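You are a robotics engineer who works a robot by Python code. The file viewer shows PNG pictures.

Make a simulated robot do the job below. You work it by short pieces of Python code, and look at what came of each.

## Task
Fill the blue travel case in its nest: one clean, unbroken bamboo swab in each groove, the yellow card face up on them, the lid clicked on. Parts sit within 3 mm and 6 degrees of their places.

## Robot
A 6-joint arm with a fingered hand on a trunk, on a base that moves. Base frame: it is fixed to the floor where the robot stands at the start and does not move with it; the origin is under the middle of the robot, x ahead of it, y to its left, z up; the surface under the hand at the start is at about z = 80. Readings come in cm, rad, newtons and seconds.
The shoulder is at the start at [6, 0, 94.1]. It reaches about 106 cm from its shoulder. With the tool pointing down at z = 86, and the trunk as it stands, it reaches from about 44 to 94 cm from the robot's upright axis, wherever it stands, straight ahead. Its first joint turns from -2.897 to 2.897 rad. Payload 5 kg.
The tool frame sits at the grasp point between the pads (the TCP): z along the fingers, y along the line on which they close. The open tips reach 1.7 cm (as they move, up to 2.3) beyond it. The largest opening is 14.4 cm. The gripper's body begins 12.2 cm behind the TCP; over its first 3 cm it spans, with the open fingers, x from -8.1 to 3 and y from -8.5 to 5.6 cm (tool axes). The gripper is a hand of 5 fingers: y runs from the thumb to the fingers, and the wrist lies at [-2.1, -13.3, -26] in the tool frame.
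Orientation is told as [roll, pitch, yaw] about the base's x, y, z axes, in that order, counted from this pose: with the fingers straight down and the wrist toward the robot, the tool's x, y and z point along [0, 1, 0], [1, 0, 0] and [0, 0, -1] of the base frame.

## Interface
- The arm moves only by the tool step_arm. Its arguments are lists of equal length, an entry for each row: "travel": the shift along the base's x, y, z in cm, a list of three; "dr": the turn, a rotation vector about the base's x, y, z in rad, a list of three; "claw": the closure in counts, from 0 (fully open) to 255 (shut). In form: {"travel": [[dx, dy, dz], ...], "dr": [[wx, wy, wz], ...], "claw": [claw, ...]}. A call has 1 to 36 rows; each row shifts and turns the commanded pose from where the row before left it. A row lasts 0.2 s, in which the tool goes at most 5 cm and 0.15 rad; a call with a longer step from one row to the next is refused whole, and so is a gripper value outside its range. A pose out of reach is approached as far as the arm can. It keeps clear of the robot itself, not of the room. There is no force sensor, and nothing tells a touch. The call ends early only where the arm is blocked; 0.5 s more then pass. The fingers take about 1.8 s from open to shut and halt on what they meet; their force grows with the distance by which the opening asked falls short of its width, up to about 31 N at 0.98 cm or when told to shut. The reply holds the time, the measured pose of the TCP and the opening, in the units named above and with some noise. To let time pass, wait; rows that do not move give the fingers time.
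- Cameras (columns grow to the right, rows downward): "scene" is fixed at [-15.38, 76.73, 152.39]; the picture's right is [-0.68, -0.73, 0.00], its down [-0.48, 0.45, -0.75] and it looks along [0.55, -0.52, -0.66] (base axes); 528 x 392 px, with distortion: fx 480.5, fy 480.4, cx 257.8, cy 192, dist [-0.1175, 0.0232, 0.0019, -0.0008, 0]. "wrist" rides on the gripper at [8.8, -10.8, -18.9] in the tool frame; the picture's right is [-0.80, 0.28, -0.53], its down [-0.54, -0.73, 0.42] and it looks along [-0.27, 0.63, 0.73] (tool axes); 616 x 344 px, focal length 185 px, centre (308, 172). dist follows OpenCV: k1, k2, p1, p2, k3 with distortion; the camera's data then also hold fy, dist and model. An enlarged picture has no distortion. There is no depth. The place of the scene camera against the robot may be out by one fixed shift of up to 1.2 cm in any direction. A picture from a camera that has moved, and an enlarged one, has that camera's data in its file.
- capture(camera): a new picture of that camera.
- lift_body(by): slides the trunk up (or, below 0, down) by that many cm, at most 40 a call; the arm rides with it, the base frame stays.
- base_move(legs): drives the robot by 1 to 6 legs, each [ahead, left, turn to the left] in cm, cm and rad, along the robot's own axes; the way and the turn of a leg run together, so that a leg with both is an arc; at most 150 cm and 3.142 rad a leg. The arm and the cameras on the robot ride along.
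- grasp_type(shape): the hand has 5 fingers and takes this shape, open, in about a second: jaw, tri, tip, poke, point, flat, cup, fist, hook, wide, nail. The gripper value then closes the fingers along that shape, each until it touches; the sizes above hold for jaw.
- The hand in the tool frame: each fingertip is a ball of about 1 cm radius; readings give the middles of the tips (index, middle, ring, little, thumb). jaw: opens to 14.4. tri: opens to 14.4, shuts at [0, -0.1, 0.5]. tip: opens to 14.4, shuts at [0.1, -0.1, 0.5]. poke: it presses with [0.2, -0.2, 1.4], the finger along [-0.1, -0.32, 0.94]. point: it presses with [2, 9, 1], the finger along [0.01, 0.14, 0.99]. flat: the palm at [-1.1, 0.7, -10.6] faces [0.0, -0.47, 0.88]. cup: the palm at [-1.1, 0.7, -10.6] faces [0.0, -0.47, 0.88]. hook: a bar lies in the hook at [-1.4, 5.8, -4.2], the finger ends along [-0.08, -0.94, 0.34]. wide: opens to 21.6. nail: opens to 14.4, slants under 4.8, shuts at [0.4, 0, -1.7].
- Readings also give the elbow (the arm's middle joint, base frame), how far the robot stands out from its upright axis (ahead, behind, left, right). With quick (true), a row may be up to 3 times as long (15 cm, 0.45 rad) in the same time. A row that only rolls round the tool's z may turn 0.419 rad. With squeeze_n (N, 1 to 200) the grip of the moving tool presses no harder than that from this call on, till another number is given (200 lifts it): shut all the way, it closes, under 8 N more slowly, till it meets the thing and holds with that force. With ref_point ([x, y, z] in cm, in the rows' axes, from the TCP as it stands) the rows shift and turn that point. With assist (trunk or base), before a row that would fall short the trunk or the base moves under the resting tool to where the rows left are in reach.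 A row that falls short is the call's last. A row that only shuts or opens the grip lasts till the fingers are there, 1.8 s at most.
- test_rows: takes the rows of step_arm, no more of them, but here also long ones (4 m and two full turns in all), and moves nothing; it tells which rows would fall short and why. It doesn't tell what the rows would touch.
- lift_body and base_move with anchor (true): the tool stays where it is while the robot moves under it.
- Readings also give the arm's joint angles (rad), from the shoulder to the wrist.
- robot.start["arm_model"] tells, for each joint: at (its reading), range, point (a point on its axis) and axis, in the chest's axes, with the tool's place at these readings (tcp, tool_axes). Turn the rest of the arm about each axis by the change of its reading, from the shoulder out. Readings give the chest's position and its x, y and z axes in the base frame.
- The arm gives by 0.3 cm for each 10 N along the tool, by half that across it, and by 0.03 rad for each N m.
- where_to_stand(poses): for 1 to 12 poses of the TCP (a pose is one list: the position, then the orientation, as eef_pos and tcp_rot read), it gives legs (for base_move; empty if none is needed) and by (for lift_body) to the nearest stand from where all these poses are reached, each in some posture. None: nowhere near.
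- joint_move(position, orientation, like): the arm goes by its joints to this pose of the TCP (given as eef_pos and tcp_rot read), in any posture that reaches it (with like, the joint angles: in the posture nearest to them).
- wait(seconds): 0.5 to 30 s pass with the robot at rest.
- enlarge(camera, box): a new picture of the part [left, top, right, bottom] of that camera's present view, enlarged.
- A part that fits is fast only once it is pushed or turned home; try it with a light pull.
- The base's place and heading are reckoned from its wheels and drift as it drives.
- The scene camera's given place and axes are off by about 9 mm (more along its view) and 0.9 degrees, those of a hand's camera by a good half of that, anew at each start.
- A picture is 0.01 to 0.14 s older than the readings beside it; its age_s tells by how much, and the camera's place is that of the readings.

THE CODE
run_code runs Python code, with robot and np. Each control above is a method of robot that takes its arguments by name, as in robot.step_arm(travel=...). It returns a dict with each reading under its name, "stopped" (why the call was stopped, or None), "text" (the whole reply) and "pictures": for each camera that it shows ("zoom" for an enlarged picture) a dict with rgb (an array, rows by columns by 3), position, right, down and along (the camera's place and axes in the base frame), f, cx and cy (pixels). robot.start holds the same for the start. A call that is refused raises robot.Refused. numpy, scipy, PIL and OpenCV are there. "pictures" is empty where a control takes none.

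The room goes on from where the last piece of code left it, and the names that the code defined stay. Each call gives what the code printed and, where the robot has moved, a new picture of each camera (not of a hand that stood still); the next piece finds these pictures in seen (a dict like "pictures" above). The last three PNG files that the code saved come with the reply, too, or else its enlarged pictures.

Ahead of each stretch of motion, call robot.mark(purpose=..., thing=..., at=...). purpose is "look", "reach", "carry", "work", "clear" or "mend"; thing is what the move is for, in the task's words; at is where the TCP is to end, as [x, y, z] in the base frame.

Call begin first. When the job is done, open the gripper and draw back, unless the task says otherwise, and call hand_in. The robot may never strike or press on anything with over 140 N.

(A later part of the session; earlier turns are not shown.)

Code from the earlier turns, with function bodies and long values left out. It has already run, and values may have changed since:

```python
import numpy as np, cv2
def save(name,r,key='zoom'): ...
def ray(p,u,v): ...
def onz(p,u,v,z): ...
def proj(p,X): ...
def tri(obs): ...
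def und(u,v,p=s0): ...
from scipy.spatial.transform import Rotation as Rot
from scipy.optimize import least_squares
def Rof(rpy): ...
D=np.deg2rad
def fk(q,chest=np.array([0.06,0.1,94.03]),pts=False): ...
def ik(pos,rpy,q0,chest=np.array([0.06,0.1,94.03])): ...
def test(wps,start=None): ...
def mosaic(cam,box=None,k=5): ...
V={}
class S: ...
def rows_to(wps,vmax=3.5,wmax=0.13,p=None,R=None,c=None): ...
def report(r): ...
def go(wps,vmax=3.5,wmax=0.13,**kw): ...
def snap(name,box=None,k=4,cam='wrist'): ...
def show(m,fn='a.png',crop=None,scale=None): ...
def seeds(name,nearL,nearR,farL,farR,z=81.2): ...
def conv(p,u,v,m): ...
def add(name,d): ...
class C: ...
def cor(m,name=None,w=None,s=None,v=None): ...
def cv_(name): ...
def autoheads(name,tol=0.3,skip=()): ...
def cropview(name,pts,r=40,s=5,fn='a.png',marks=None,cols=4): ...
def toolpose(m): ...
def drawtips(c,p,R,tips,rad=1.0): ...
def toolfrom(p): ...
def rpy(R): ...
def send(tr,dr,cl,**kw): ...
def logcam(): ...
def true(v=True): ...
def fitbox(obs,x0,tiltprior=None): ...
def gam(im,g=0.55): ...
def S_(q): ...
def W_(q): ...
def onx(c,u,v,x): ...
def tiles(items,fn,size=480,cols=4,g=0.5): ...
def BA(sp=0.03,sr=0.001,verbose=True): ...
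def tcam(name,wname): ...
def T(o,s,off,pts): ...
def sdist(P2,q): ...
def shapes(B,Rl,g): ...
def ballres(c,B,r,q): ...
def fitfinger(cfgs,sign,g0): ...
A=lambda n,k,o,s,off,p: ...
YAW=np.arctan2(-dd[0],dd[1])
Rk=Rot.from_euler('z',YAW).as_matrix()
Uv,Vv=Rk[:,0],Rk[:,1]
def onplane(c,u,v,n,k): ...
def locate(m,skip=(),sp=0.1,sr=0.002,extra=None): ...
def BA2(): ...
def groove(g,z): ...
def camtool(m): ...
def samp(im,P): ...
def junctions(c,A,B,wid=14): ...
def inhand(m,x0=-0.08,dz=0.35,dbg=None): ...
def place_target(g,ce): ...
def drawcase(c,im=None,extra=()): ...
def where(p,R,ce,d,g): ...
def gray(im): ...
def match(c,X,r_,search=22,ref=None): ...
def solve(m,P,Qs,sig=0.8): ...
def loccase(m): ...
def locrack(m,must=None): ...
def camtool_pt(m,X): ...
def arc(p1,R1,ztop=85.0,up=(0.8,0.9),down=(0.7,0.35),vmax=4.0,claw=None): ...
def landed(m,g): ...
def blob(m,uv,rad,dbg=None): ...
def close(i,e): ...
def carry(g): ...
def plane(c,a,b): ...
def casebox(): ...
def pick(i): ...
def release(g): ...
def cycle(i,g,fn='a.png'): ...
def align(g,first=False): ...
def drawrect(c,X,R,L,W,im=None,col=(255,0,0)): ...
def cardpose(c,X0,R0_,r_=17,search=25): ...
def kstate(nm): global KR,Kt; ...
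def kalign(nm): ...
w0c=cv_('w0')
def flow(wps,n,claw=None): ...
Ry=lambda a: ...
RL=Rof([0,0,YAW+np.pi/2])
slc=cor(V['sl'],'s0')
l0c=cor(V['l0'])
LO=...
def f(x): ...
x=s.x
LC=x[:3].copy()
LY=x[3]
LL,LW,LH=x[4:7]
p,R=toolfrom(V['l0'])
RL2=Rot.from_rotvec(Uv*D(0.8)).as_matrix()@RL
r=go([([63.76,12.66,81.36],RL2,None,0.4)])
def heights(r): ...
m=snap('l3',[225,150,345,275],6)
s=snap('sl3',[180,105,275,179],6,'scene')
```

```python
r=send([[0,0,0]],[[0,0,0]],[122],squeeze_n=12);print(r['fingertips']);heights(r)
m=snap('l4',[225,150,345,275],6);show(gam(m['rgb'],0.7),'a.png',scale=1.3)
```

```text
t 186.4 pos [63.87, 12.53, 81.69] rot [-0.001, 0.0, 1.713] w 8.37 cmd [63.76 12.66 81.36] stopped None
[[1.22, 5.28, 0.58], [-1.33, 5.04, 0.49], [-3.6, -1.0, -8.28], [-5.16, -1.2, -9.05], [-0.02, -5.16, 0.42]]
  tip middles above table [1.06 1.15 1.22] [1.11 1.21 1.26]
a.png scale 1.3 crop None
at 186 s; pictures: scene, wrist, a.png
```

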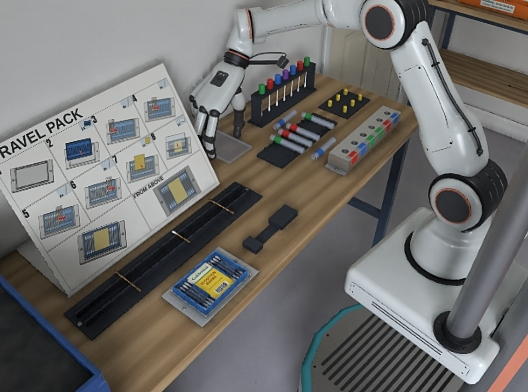

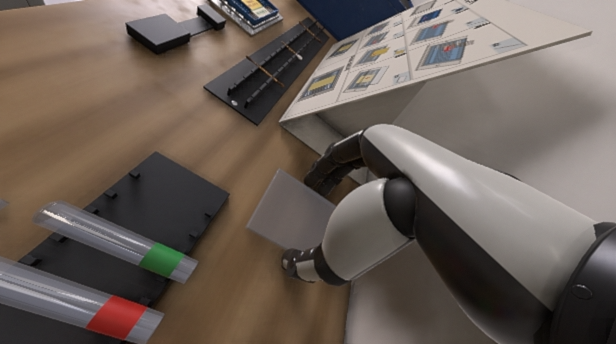

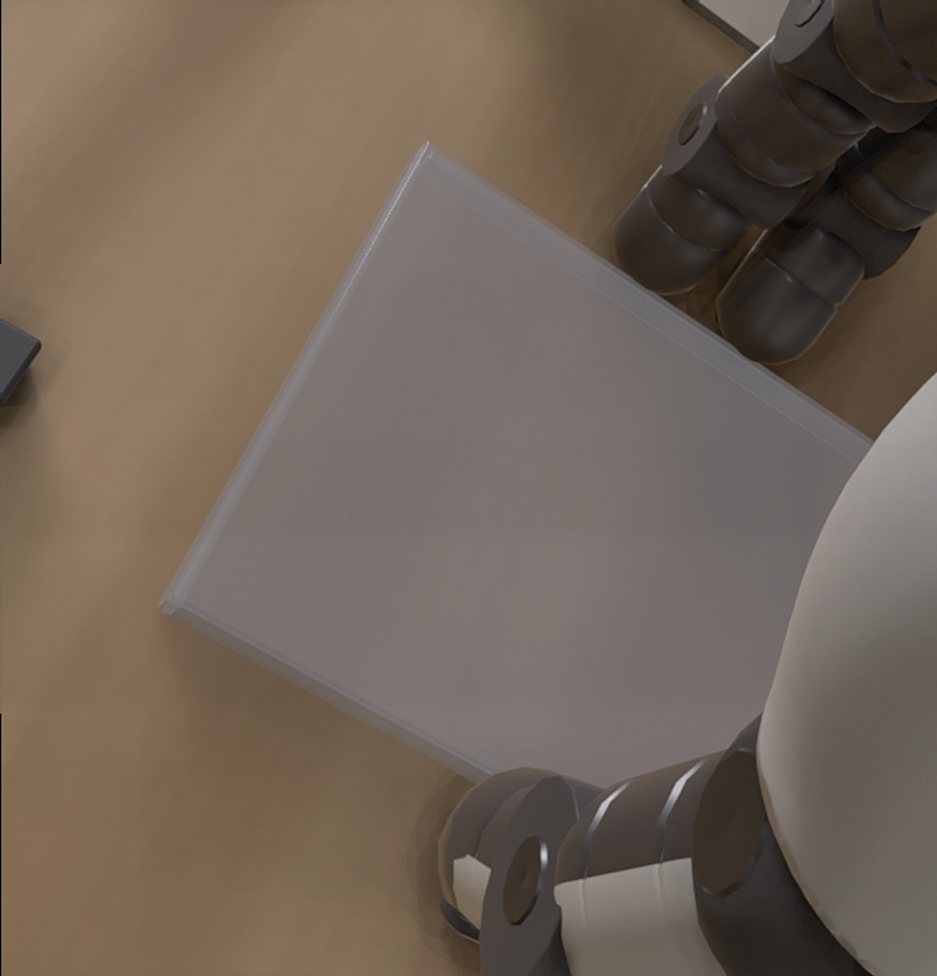

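```python
def lidpose(c,pts,x0,prior=None):
    def f(x):
        Rm=Rot.from_euler('xyz',x[3:]).as_matrix();e=np.concatenate([proj(c_,x[:3]+Rm@(np.array(l)*[LL/2,LW/2,LH]))[0]-q for c_,l,q in pts])
        return e if prior is None else np.r_[e,(x-x0)/prior]
    s=least_squares(f,x0);return s.x,s.fun
r=send([[0,0,0.15]]*2+[[0,0,0.08]]*3+[[0,0,0.12]]*2,[[0,0,0]]*7,[122]*7,squeeze_n=3.5);print(r['fingertips']);heights(r)
m=snap('l5',[225,150,345,275],6);show(gam(m['rgb'],0.7),'a.png',scale=1.3)
s=snap('sl5',[180,105,275,179],6,'scene');show(gam(s['rgb'],0.7),'c.png',crop=[100,100,460,380],scale=4)
```

```text
t 188.3 pos [63.92, 12.66, 82.25] rot [0.0, -0.01, 1.714] w 7.64 cmd [63.76 12.66 82.14] stopped None
[[1.23, 4.97, 0.64], [-1.34, 4.92, 0.68], [-3.61, -0.68, -8.74], [-5.18, -0.91, -9.55], [0.01, -4.83, 0.36]]
  tip middles above table [1.61 1.57 1.79] [1.52 1.48 1.73]
a.png scale 1.3 crop None
c.png scale 4 crop [100, 100, 460, 380]
at 188 s; pictures: scene, wrist, a.png, c.png
```

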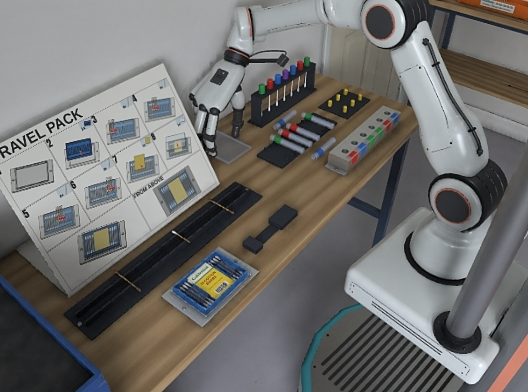

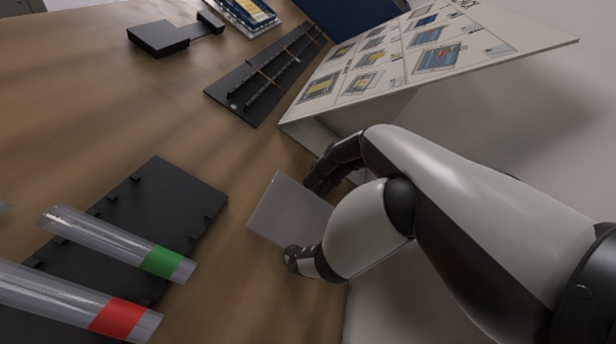

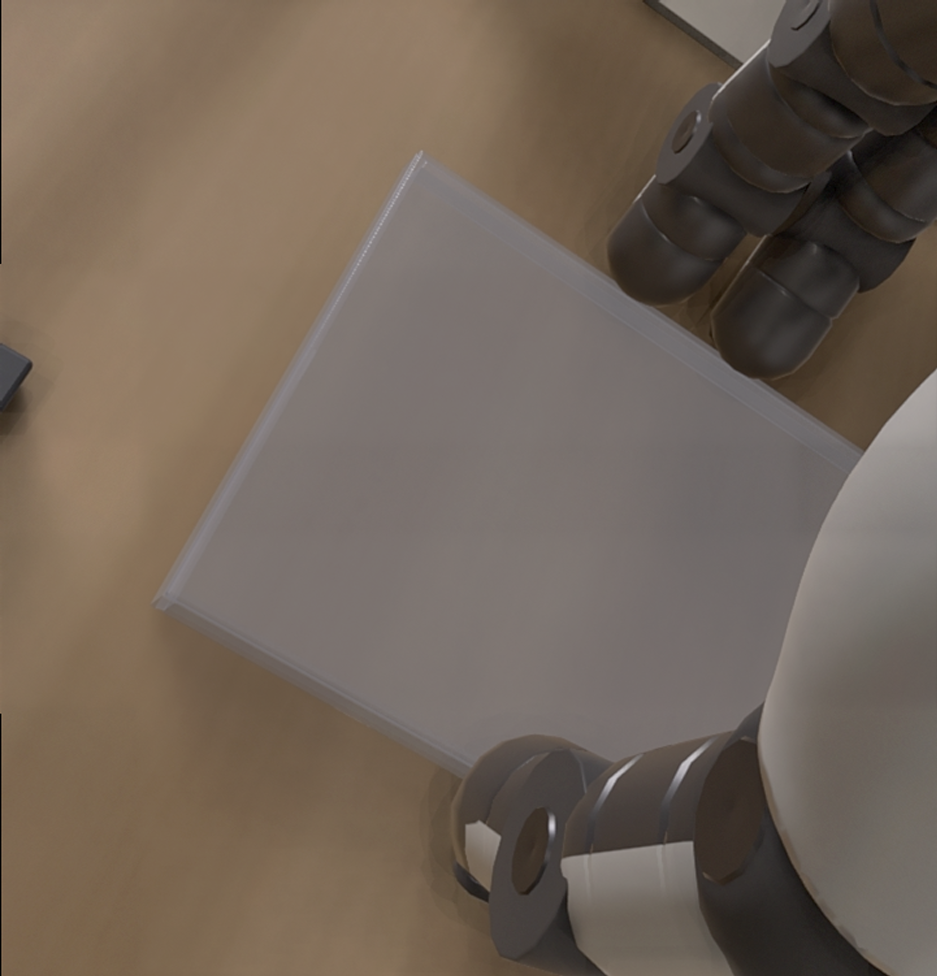

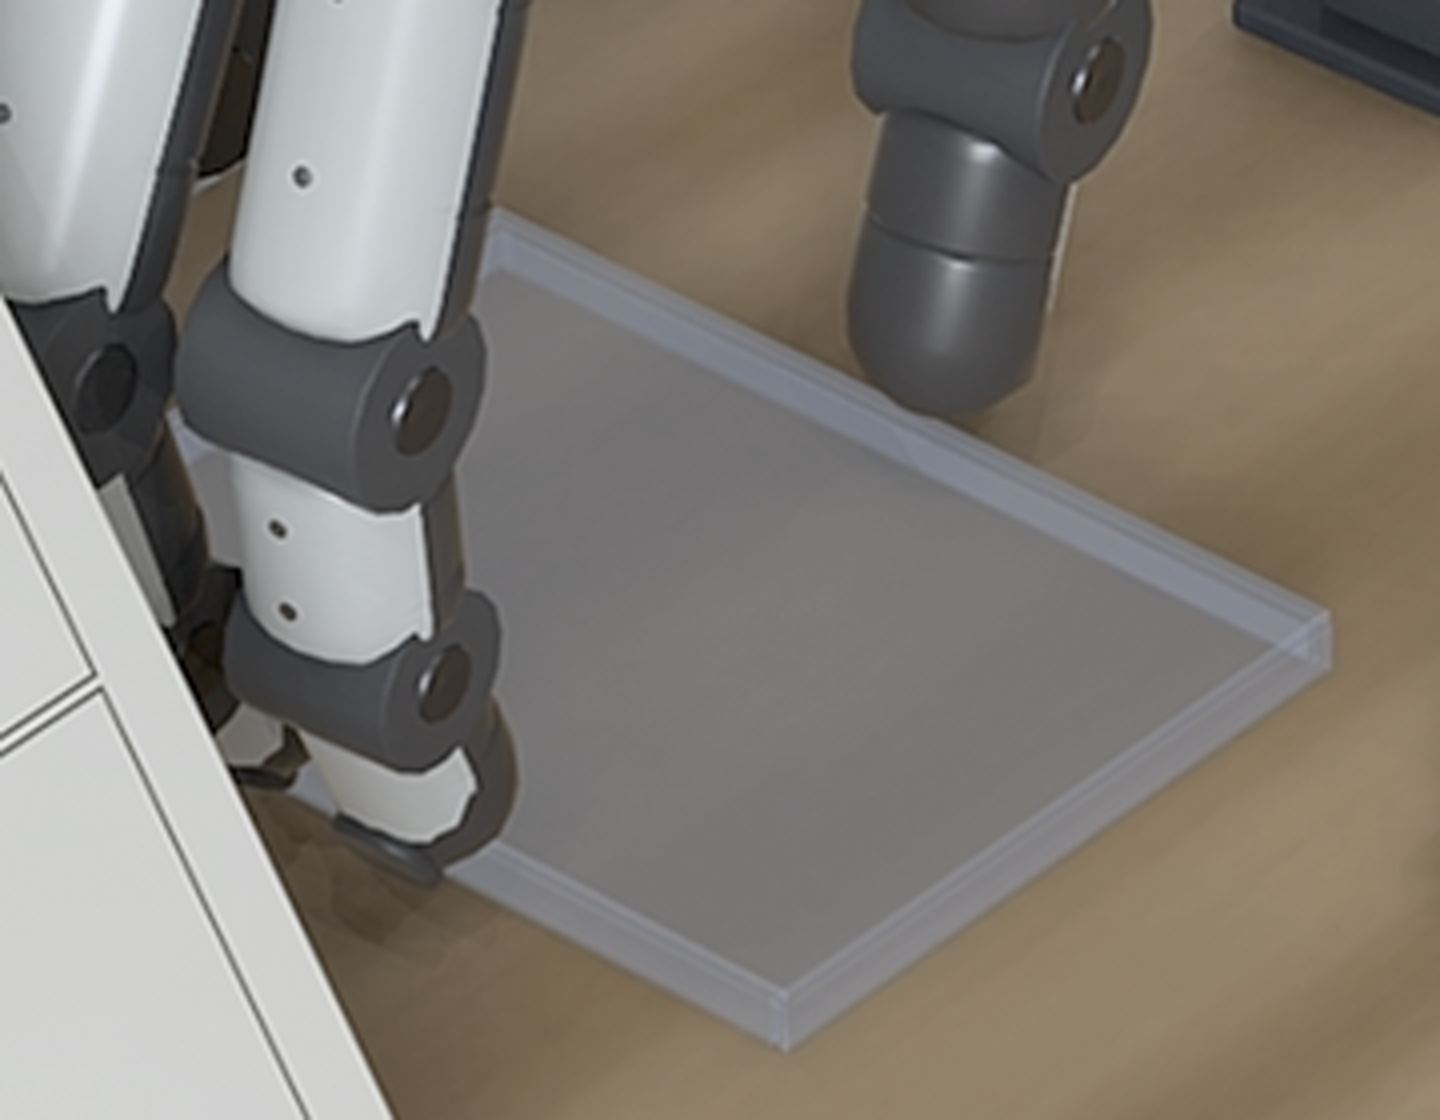

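```python
def lid_scene(s,off,sc,pts,x0=None):
    c_=cor(s,'s0');P=[(c_,l,np.array(off)+np.array(q)/sc) for l,q in pts]
    x,e=lidpose(None,P,np.r_[LC,0,0,LY] if x0 is None else x0,np.array([5,5,0.01,0.001,0.001,1]));print('lid',x[:3],Rk.T@x[:3],np.rad2deg(x[3:]),e[:-6].round(1));return x
x=lid_scene(V['sl5'],(100,100),4,[((1,-1,1),(497,205)),((-1,-1,1),(1329,609)),((-1,1,1),(785,990)),((-1,1,0),(786,1053))]);LC=x[:3].copy()
pd=np.r_[(LC-RL@np.array([-0.15,-0.1,0]))[:2],81.76];print(pd,S.p)
robot.mark(purpose='mend',thing='lid',at=[round(float(a),2) for a in pd+Rk@[-2.8,1.2,0]])
r=send([[0,0,0]],[[0,0,0]],[88])
r=go([(pd-[0.08,0.05,0.04],RL2,None,0.3)]);heights(r)
r=send([[0,0,0]],[[0,0,0]],[122],squeeze_n=4)
r=go([(S.p+Rk@[-2.8,1.2,0],S.R,None,0.8)]);heights(r)
s=snap('sl6',[180,105,275,179],6,'scene');show(gam(s['rgb'],0.7),'c.png',crop=[100,130,460,410],scale=4)
```

```text
lid [63.934 12.81  80.043] [65.103  3.646 80.043] [-0.001 -0.     7.32 ] [-0.1  0.   0.1  0.1 -0.2  0.1  0.2 -0.2]
[63.772 12.887 81.76 ] [63.76 12.66 82.14]
t 189.2 pos [63.92, 12.66, 82.21] rot [0.0, -0.01, 1.714] w 9.47 cmd [63.76 12.66 82.14] stopped None
t 189.8 pos [63.74, 12.91, 81.83] rot [0.0, -0.01, 1.714] w 9.51 cmd [63.692 12.837 81.72 ] stopped None
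  tip middles above table [1.23 1.21 1.31] [1.19 1.17 1.28]
t 191.1 pos [63.81, 12.96, 81.87] rot [0.0, -0.01, 1.714] w 8.16 cmd [63.692 12.837 81.72 ] stopped None
t 192.4 pos [60.74, 13.73, 81.73] rot [-0.005, -0.009, 1.713] w 8.12 cmd [60.75 13.63 81.72] stopped None
  tip middles above table [1.07 1.23 1.17] [1.2  1.35 1.31]
c.png scale 4 crop [100, 130, 460, 410]
at 192 s; pictures: scene, wrist, c.png
```

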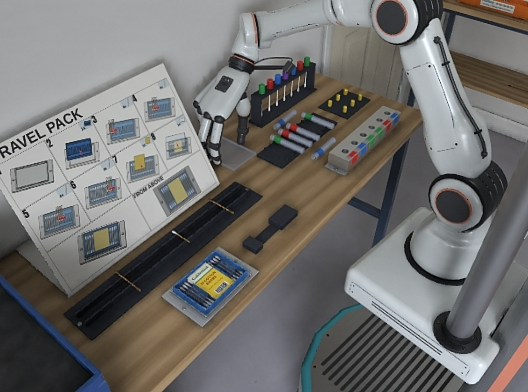

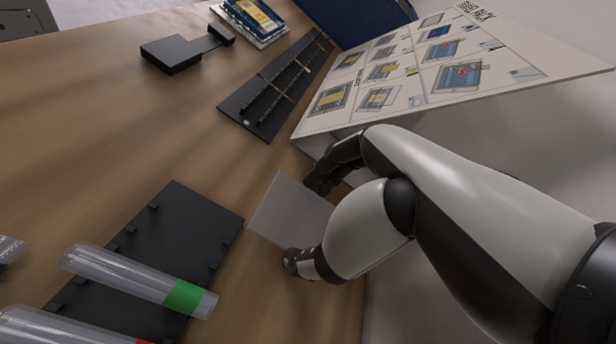

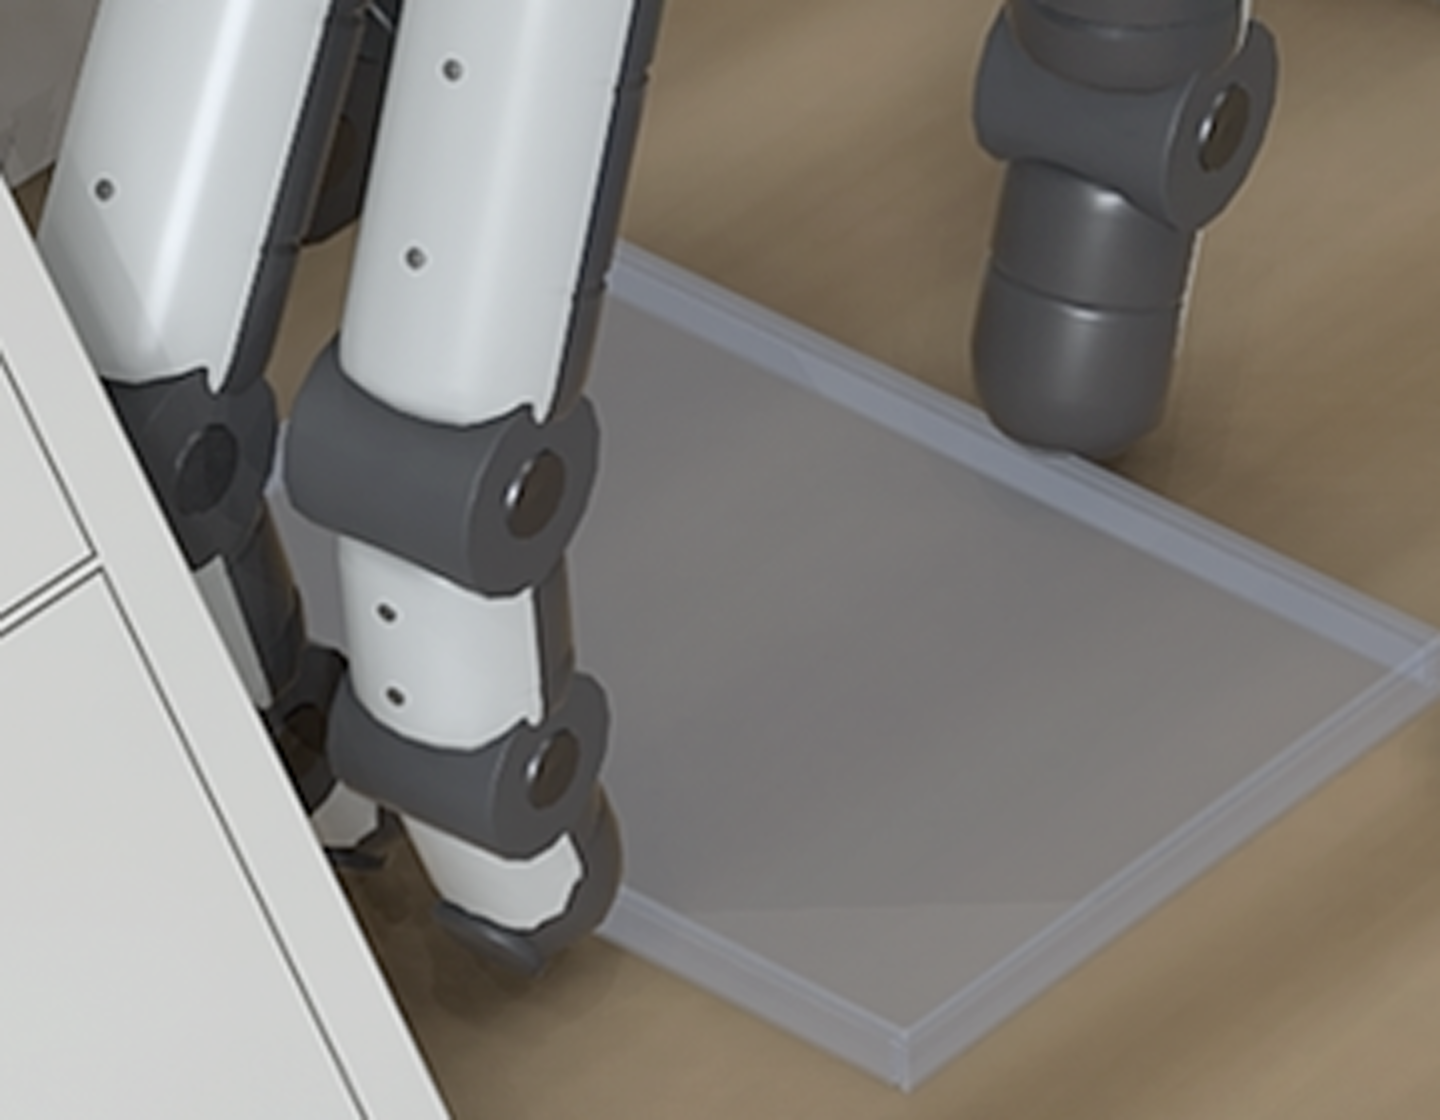

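```python
import inspect
print(S.p, rpy(S.R), S.claw)
print(S.last['text'])
```

```text
[60.75 13.63 81.72] [ 0.    -0.014  1.713] 122
clock: 192.4
eef_pos: [60.74, 13.73, 81.73]
tcp_rot: [-0.005, -0.009, 1.713]
width: 8.12
shape: tri
fingertips: [[1.35, 5.02, 0.65], [-1.26, 5.0, 0.5], [-3.6, -0.86, -8.77], [-5.16, -0.89, -9.73], [-0.01, -5.16, 0.46]]
joint angles: [-0.01, 0.503, 0.0, 1.546, 0.244, 1.51, -2.416]
elbow: [26.14, 0.25, 123.29]
joints allow a turn about the tool's z of: [1.222, -0.524]
trunk travel left (down, up): [-35.0, 24.0]
robot x, y, heading: [-0.09, -0.08, -0.008]
stands out: [71.5, 31.9, 31.9, 31.9]
chest position: [0.09, -0.03, 94.12]
chest axes: [[1.0, 0.0, -0.0011], [0.0, 1.0, -0.0005], [0.0011, 0.0005, 1.0]]
at 192 s; pictures: none, as the robot has not moved
```

```python
s=snap('s_l3',[170,85,285,185],6,'scene'); show(s,'a.png',scale=2)
w=snap('w_l3',[200,90,420,290],4); show(w,'b.png',scale=1.5)
r=robot.capture(camera='scene'); show(r['pictures']['scene'],'c.png',scale=3)
print(s['rgb'].shape,w['rgb'].shape)
```

```text
a.png scale 2 crop None
b.png scale 1.5 crop None
c.png scale 3 crop None
(607, 698, 3) (799, 879, 3)
at 192 s; pictures: a.png, b.png, c.png
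```

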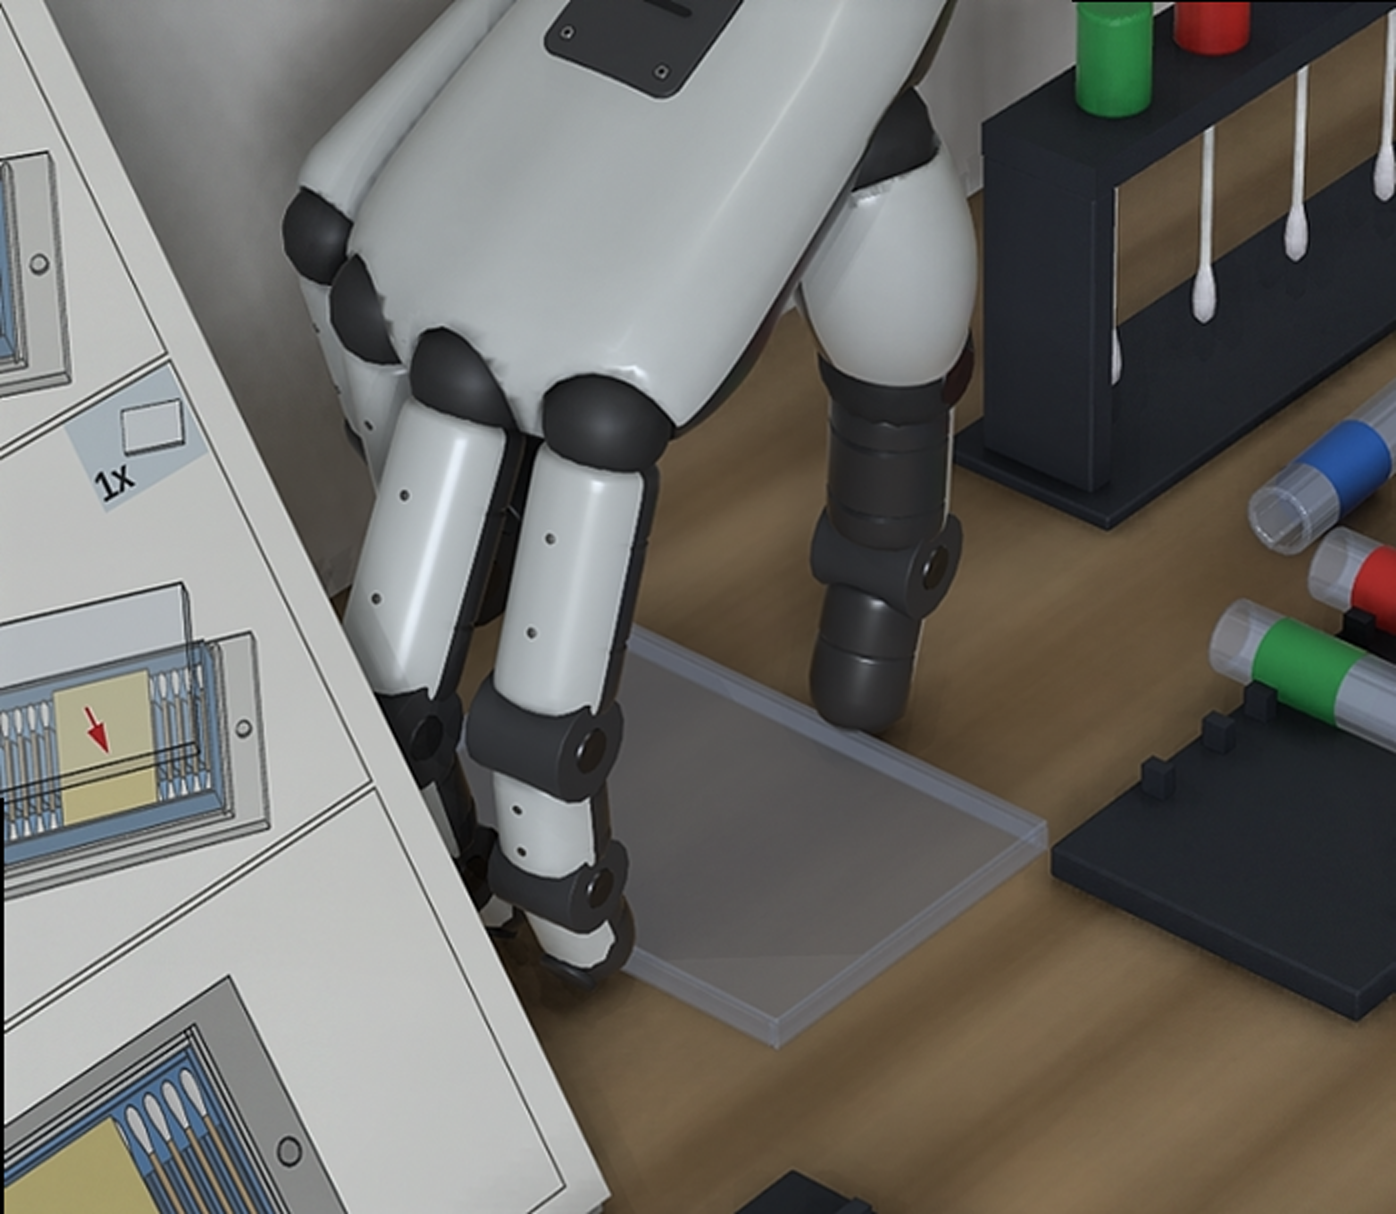

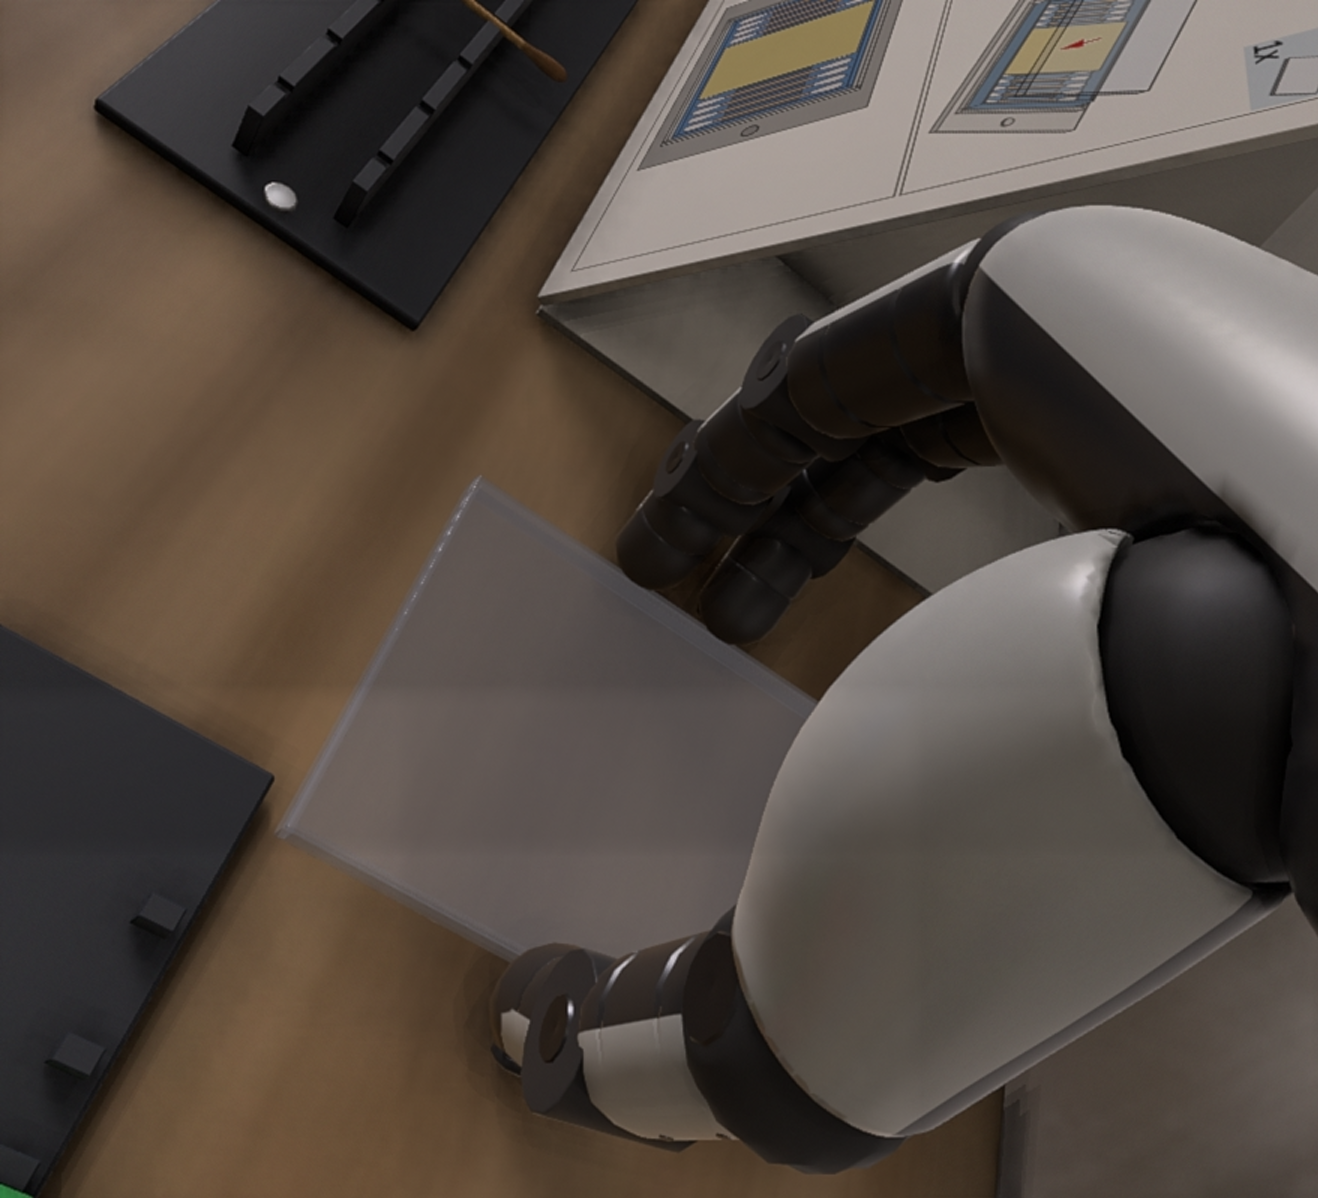

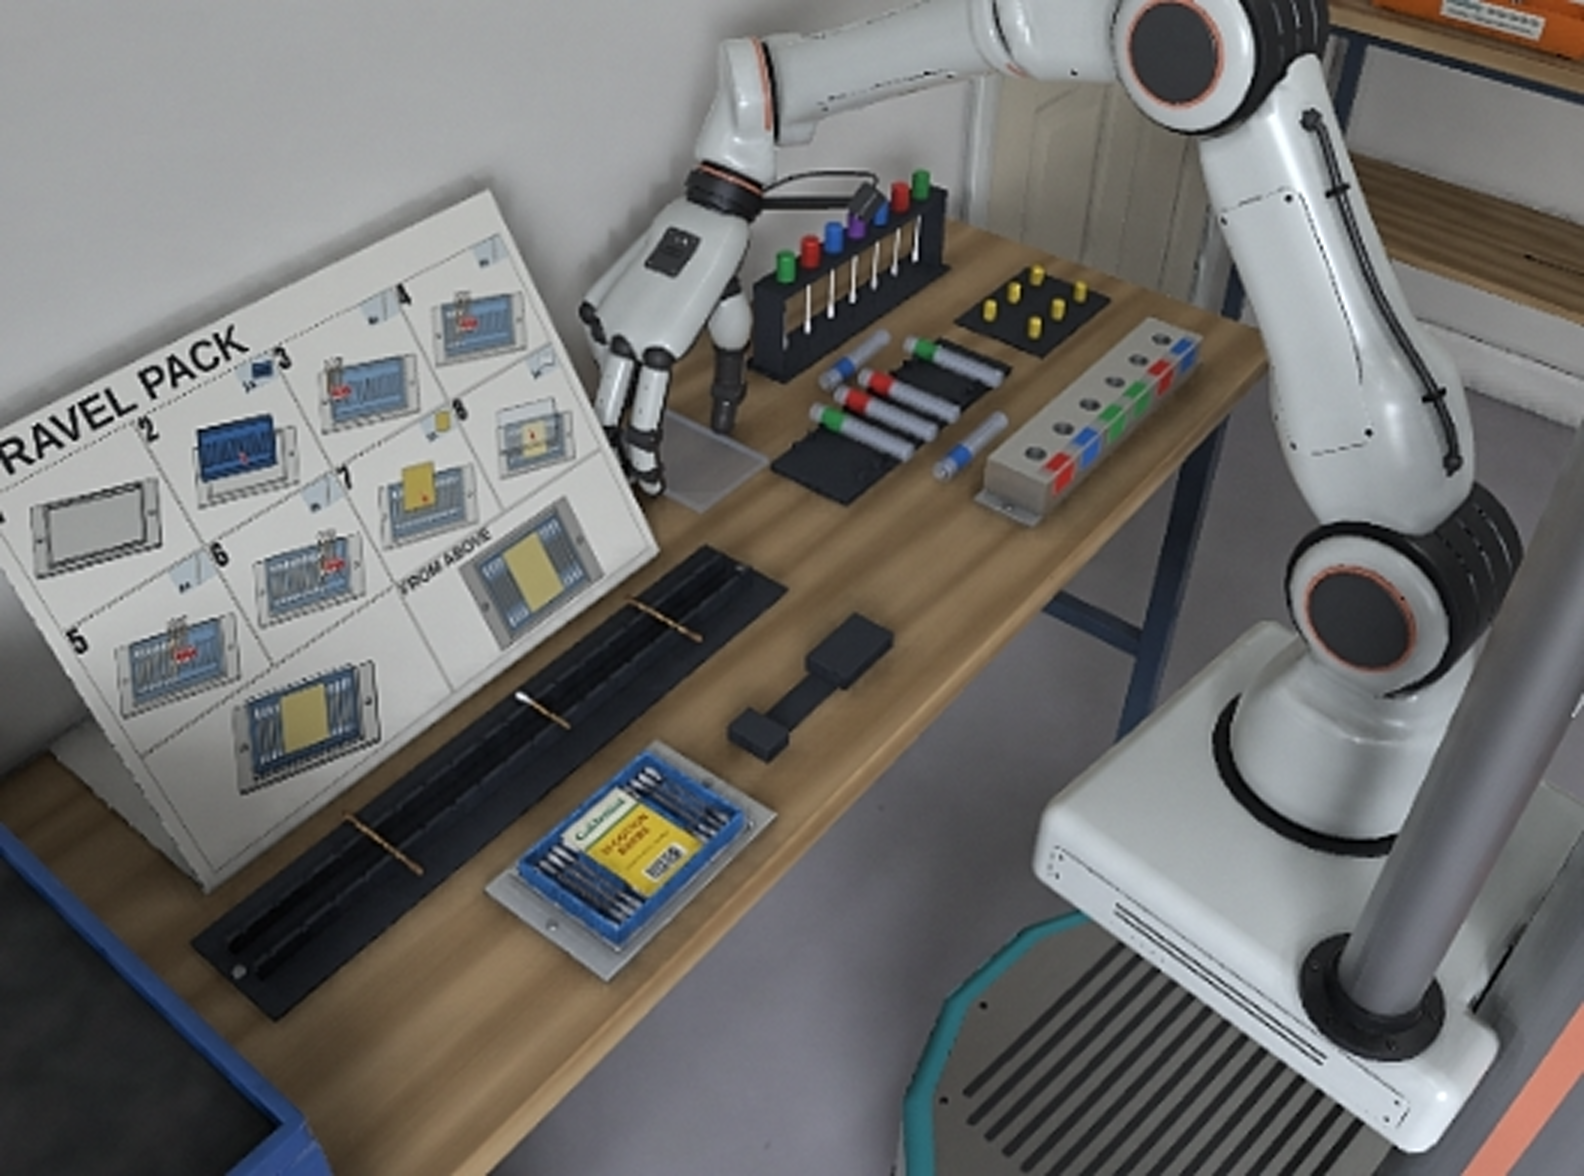

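```python
cs=cor(V['s_l3'],'s0'); cw=cor(V['w_l3'])
pts=[(cs,(-1,-1,1),np.array([1046,824])/2),(cs,(-1,1,1),np.array([777,1020])/2),(cs,(-1,1,0),np.array([777,1048])/2),
     (cw,(-1,1,1),np.array([478,478])/1.5),(cw,(-1,-1,1),np.array([278,830])/1.5)]
x,e=lidpose(None,pts,np.r_[61,13.6,80.05,0,0,LY],np.array([5,5,0.01,0.001,0.001,1]))
print(x[:3],Rk.T@x[:3],np.rad2deg(x[3:]),e.round(1))
Rl=Rot.from_euler('xyz',x[3:]).as_matrix()
for c,fn in [(cs,'a.png'),(cw,'b.png')]:
    im=drawrect(c,x[:3]+[0,0,LH],Rl,LL,LW); im=drawrect(c,x[:3],Rl,LL,LW,im,(0,255,0)); show(im,fn,scale=1.8)
# tube holder corner
for z in (80.05,80.55):
    print(z,Rk.T@onz(cs,np.array([1052,850])/2,z),Rk.T@onz(cw,np.array([273,778])/1.5,z))
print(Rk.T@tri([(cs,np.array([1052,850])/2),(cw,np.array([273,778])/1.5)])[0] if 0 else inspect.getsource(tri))
```

```text
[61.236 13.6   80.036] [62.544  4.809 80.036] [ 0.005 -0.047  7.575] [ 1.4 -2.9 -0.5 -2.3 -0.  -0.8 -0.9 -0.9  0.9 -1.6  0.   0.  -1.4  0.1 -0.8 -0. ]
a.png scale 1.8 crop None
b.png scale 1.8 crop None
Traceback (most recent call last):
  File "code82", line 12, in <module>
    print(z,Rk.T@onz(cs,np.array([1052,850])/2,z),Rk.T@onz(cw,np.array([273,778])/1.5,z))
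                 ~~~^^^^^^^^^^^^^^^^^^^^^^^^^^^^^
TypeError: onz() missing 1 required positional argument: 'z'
at 192 s; pictures: a.png, b.png
```

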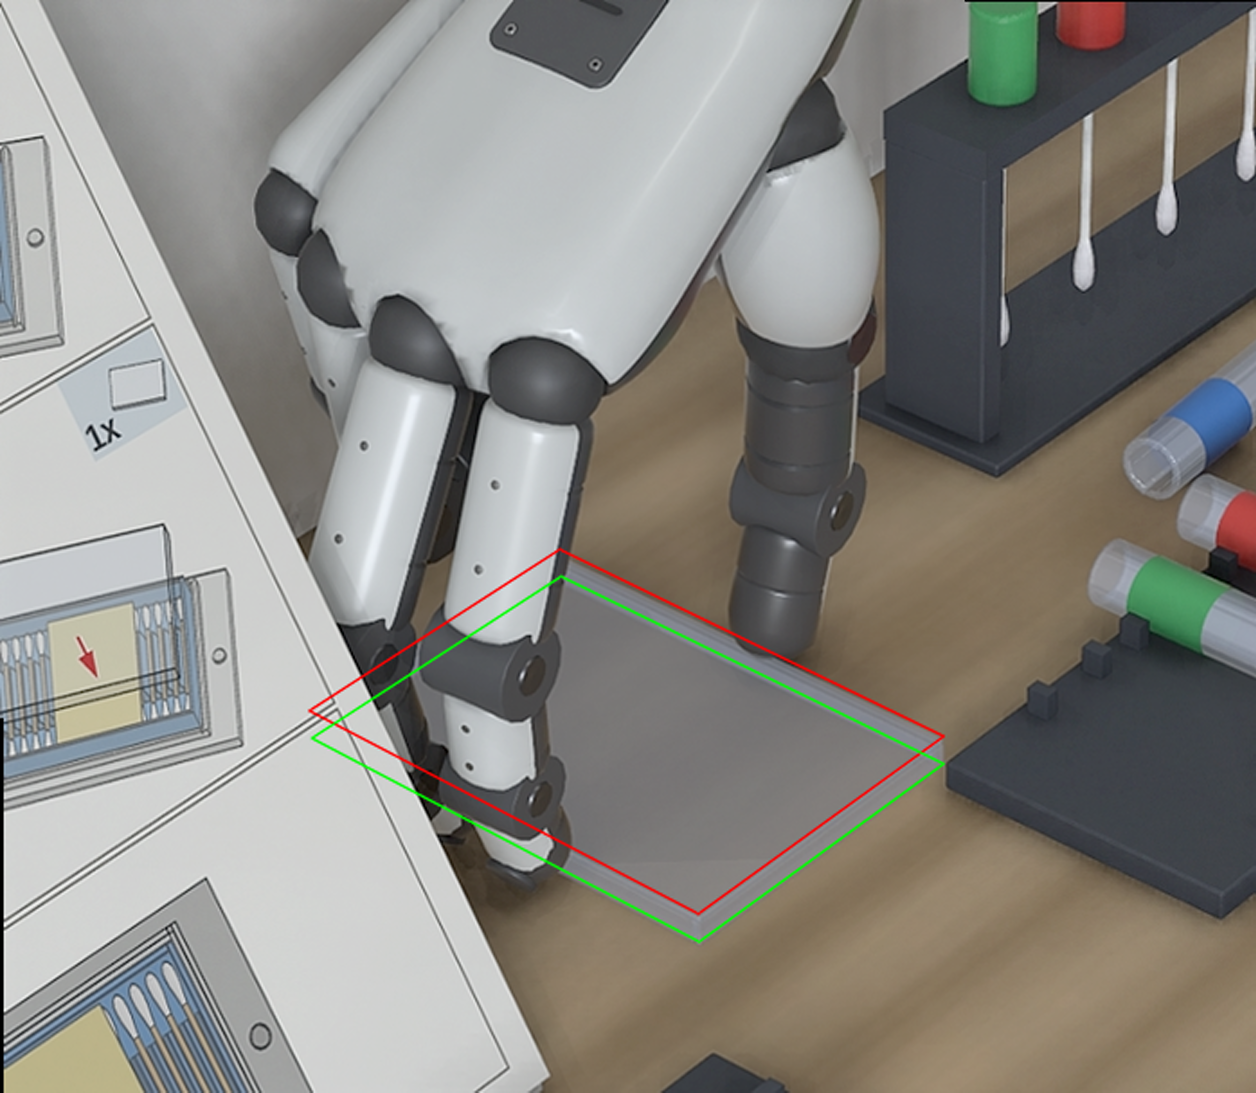

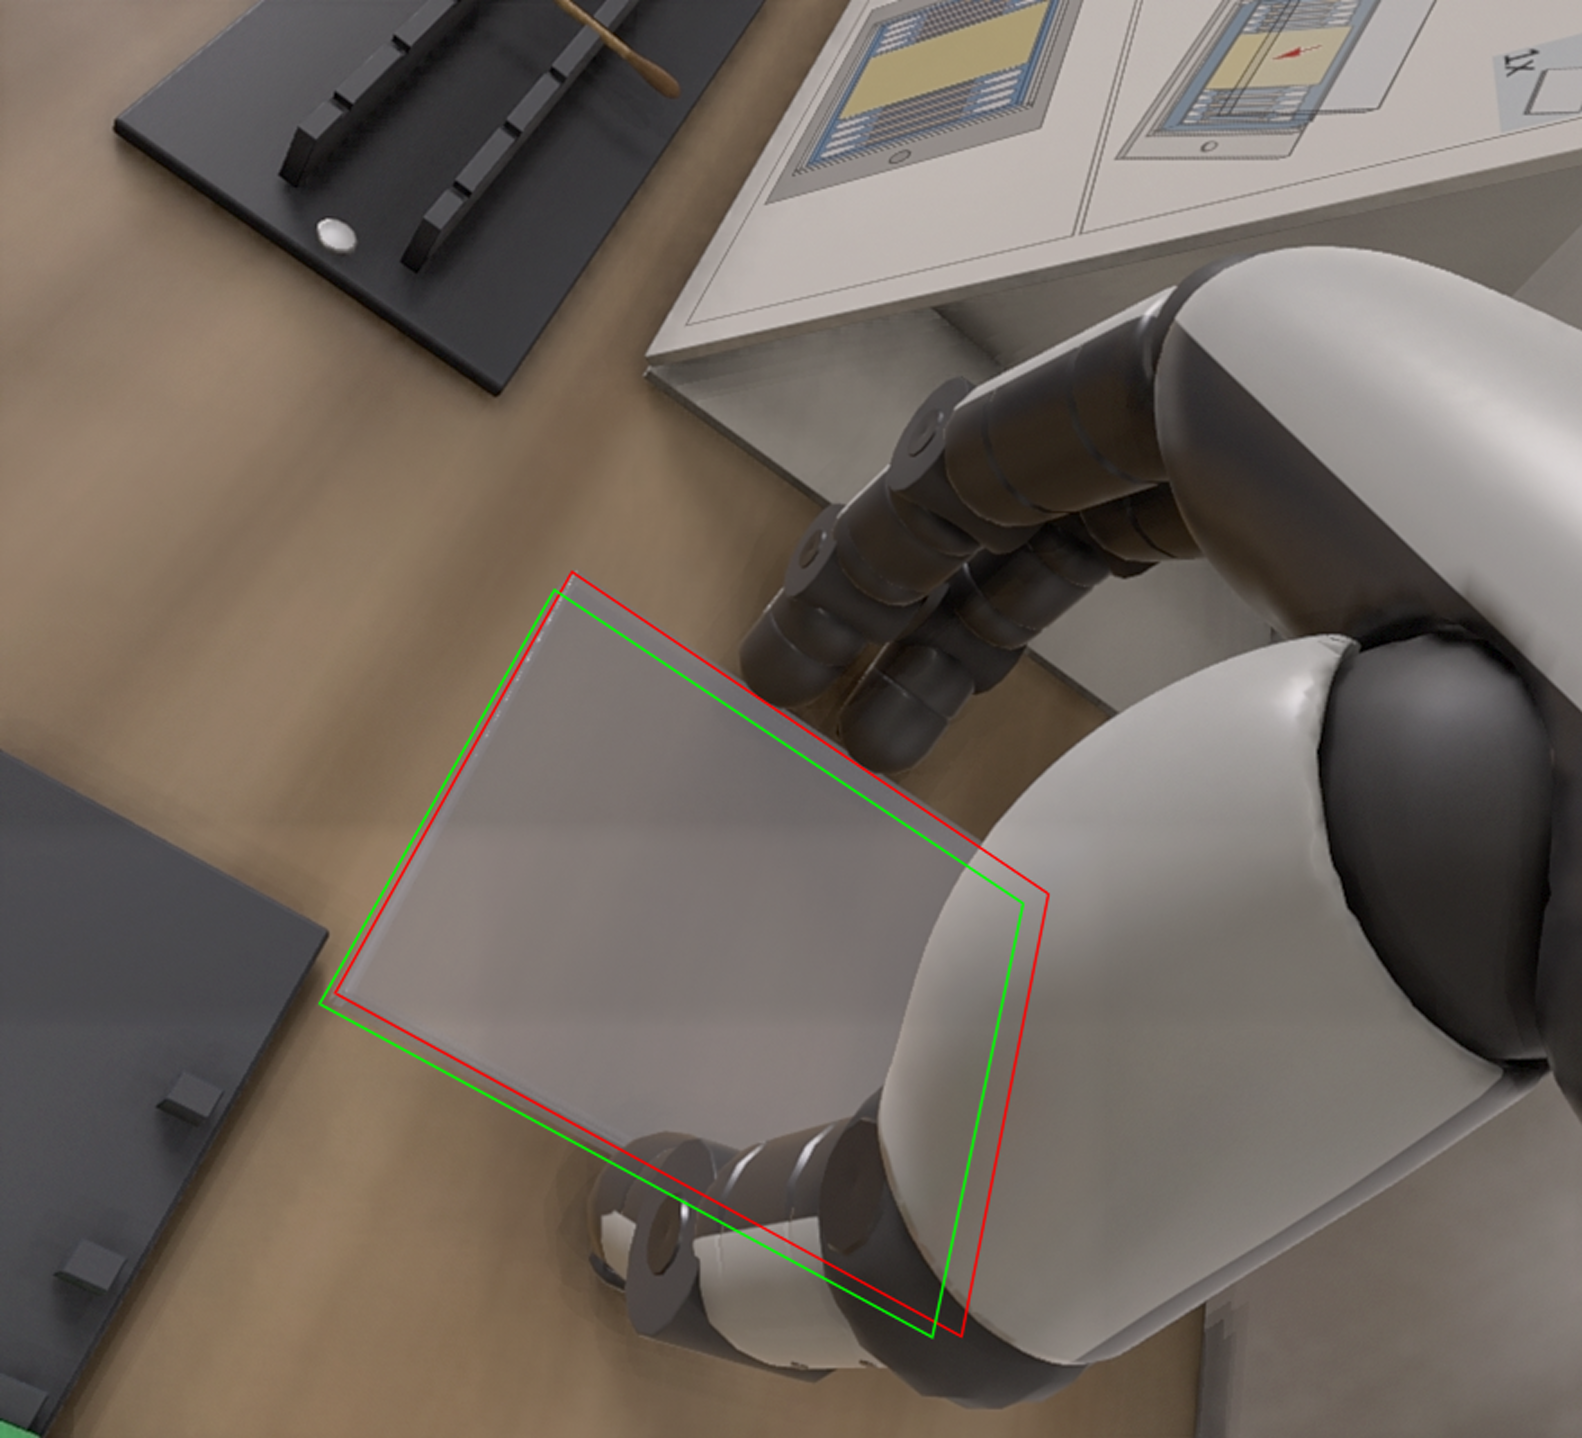

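```python
LC=x[:3].copy();LC[2]=80.05;LY=x[5]
ul=np.array([np.cos(LY),np.sin(LY),0]);vl=np.array([-np.sin(LY),np.cos(LY),0])
RG=Rof([0,-0.014,LY])
pg=LC+0.45*ul+0.1*vl;pg[2]=82.1
p0=S.p.copy();n=12
P=[p0,p0+[0,0,0.5],p0+[0,0,1.3]];A=[0,0,0.0];CLs=[90,88,88]
w=np.r_[0.4,0.8,np.ones(n-4),0.8,0.4];s=np.cumsum(w)/w.sum()
for k,a in enumerate(s):
    q=p0+(pg-p0)*a;q[2]=83.5 if k<n-2 else (83.35 if k==n-2 else 83.0);P.append(q);A.append(a);CLs.append(int(round(np.interp(a,[0.35,0.85],[88,0]))))
P+= [np.r_[pg[:2],82.45],pg];A+=[1,1];CLs+=[0,0]
rv=Rot.from_matrix(RG@S.R.T).as_rotvec()
tr=np.diff(np.array([p0]+P),axis=0).tolist();dr=[(rv*a).tolist() for a in np.diff([0]+A)]
print(np.linalg.norm(dr,axis=1).max(),CLs,pg,Rk.T@pg)
print(robot.test_rows(travel=tr,dr=dr,claw=CLs)['text'])
```

```text
0.15196029698752256 [90, 88, 88, 88, 88, 88, 88, 79, 62, 45, 28, 11, 0, 0, 0, 0, 0] [61.669 13.758 82.1  ] [62.995  4.905 82.1  ]
every row is in reach
fingertips at the last pose, as now bent (base frame): [[66.5, 15.8, 81.6], [66.8, 13.2, 81.7], [61.2, 10.1, 90.9], [61.3, 8.5, 91.8], [56.5, 13.2, 81.5]]
at 192 s; pictures: scene, wrist
```

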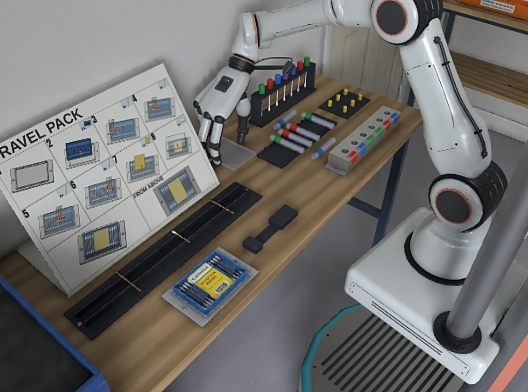

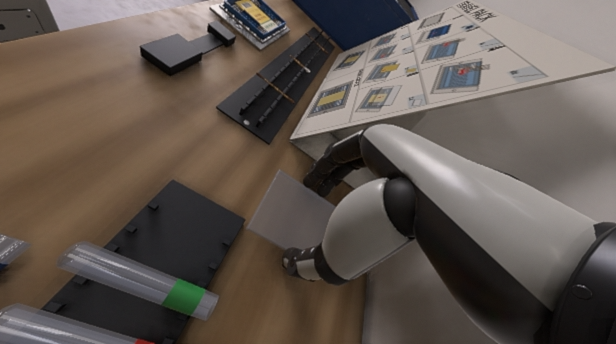

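```python
n=13
P=[p0,p0+[0,0,0.5],p0+[0,0,1.3]];A=[0,0,0.0];CLs=[90,88,88]
w=np.r_[0.4,0.8,np.ones(n-4),0.8,0.4];s=np.cumsum(w)/w.sum()
for k,a in enumerate(s):
    q=p0+(pg-p0)*a;q[2]=83.5 if k<n-2 else (83.35 if k==n-2 else 83.0);P.append(q);A.append(a);CLs.append(int(round(np.interp(a,[0.35,0.8],[88,0]))))
P+= [np.r_[pg[:2],82.45],pg];A+=[1,1];CLs+=[0,0]
tr=np.diff(np.array([p0]+P),axis=0).tolist();dr=[(rv*a).tolist() for a in np.diff([0]+A)]
print(np.linalg.norm(dr,axis=1).max())
robot.mark(purpose='mend',thing='lid',at=[float(pg[0]),float(pg[1]),81.6])
r=send(tr,dr,CLs);print(r['text']);heights(r)
s=snap('s_l4',[170,85,285,185],6,'scene'); show(s,'a.png',scale=2)
w=snap('w_l4',[180,80,420,310],4); show(w,'b.png',scale=1.4)
```

```text
0.13863044637458205
t 197.3 pos [61.57, 13.96, 82.18] rot [0.003, -0.012, 0.133] w 13.73 cmd [61.669 13.758 82.1  ] stopped None
clock: 197.3
eef_pos: [61.57, 13.96, 82.18]
tcp_rot: [0.003, -0.012, 0.133]
width: 13.73
shape: tri
fingertips: [[1.28, 8.1, 0.5], [-1.23, 8.21, 0.61], [-3.58, -1.02, -7.84], [-5.22, -1.2, -8.82], [-0.03, -8.3, 0.24]]
joint angles: [-0.229, 0.113, 0.0, 2.08, -0.284, 0.342, 0.182]
elbow: [13.75, 1.51, 129.22]
joints allow a turn about the tool's z of: [0.0, 0.0]
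trunk travel left (down, up): [-35.0, 24.0]
robot x, y, heading: [-0.09, -0.08, -0.008]
stands out: [72.6, 31.9, 31.9, 31.9]
chest position: [0.06, -0.01, 94.12]
chest axes: [[1.0, 0.0, -0.0008], [0.0, 1.0, -0.0007], [0.0008, 0.0007, 1.0]]
  tip middles above table [1.73 1.61 1.79] [1.79 1.68 1.86]
a.png scale 2 crop None
b.png scale 1.4 crop None
at 200 s; pictures: scene, wrist, a.png, b.png
```

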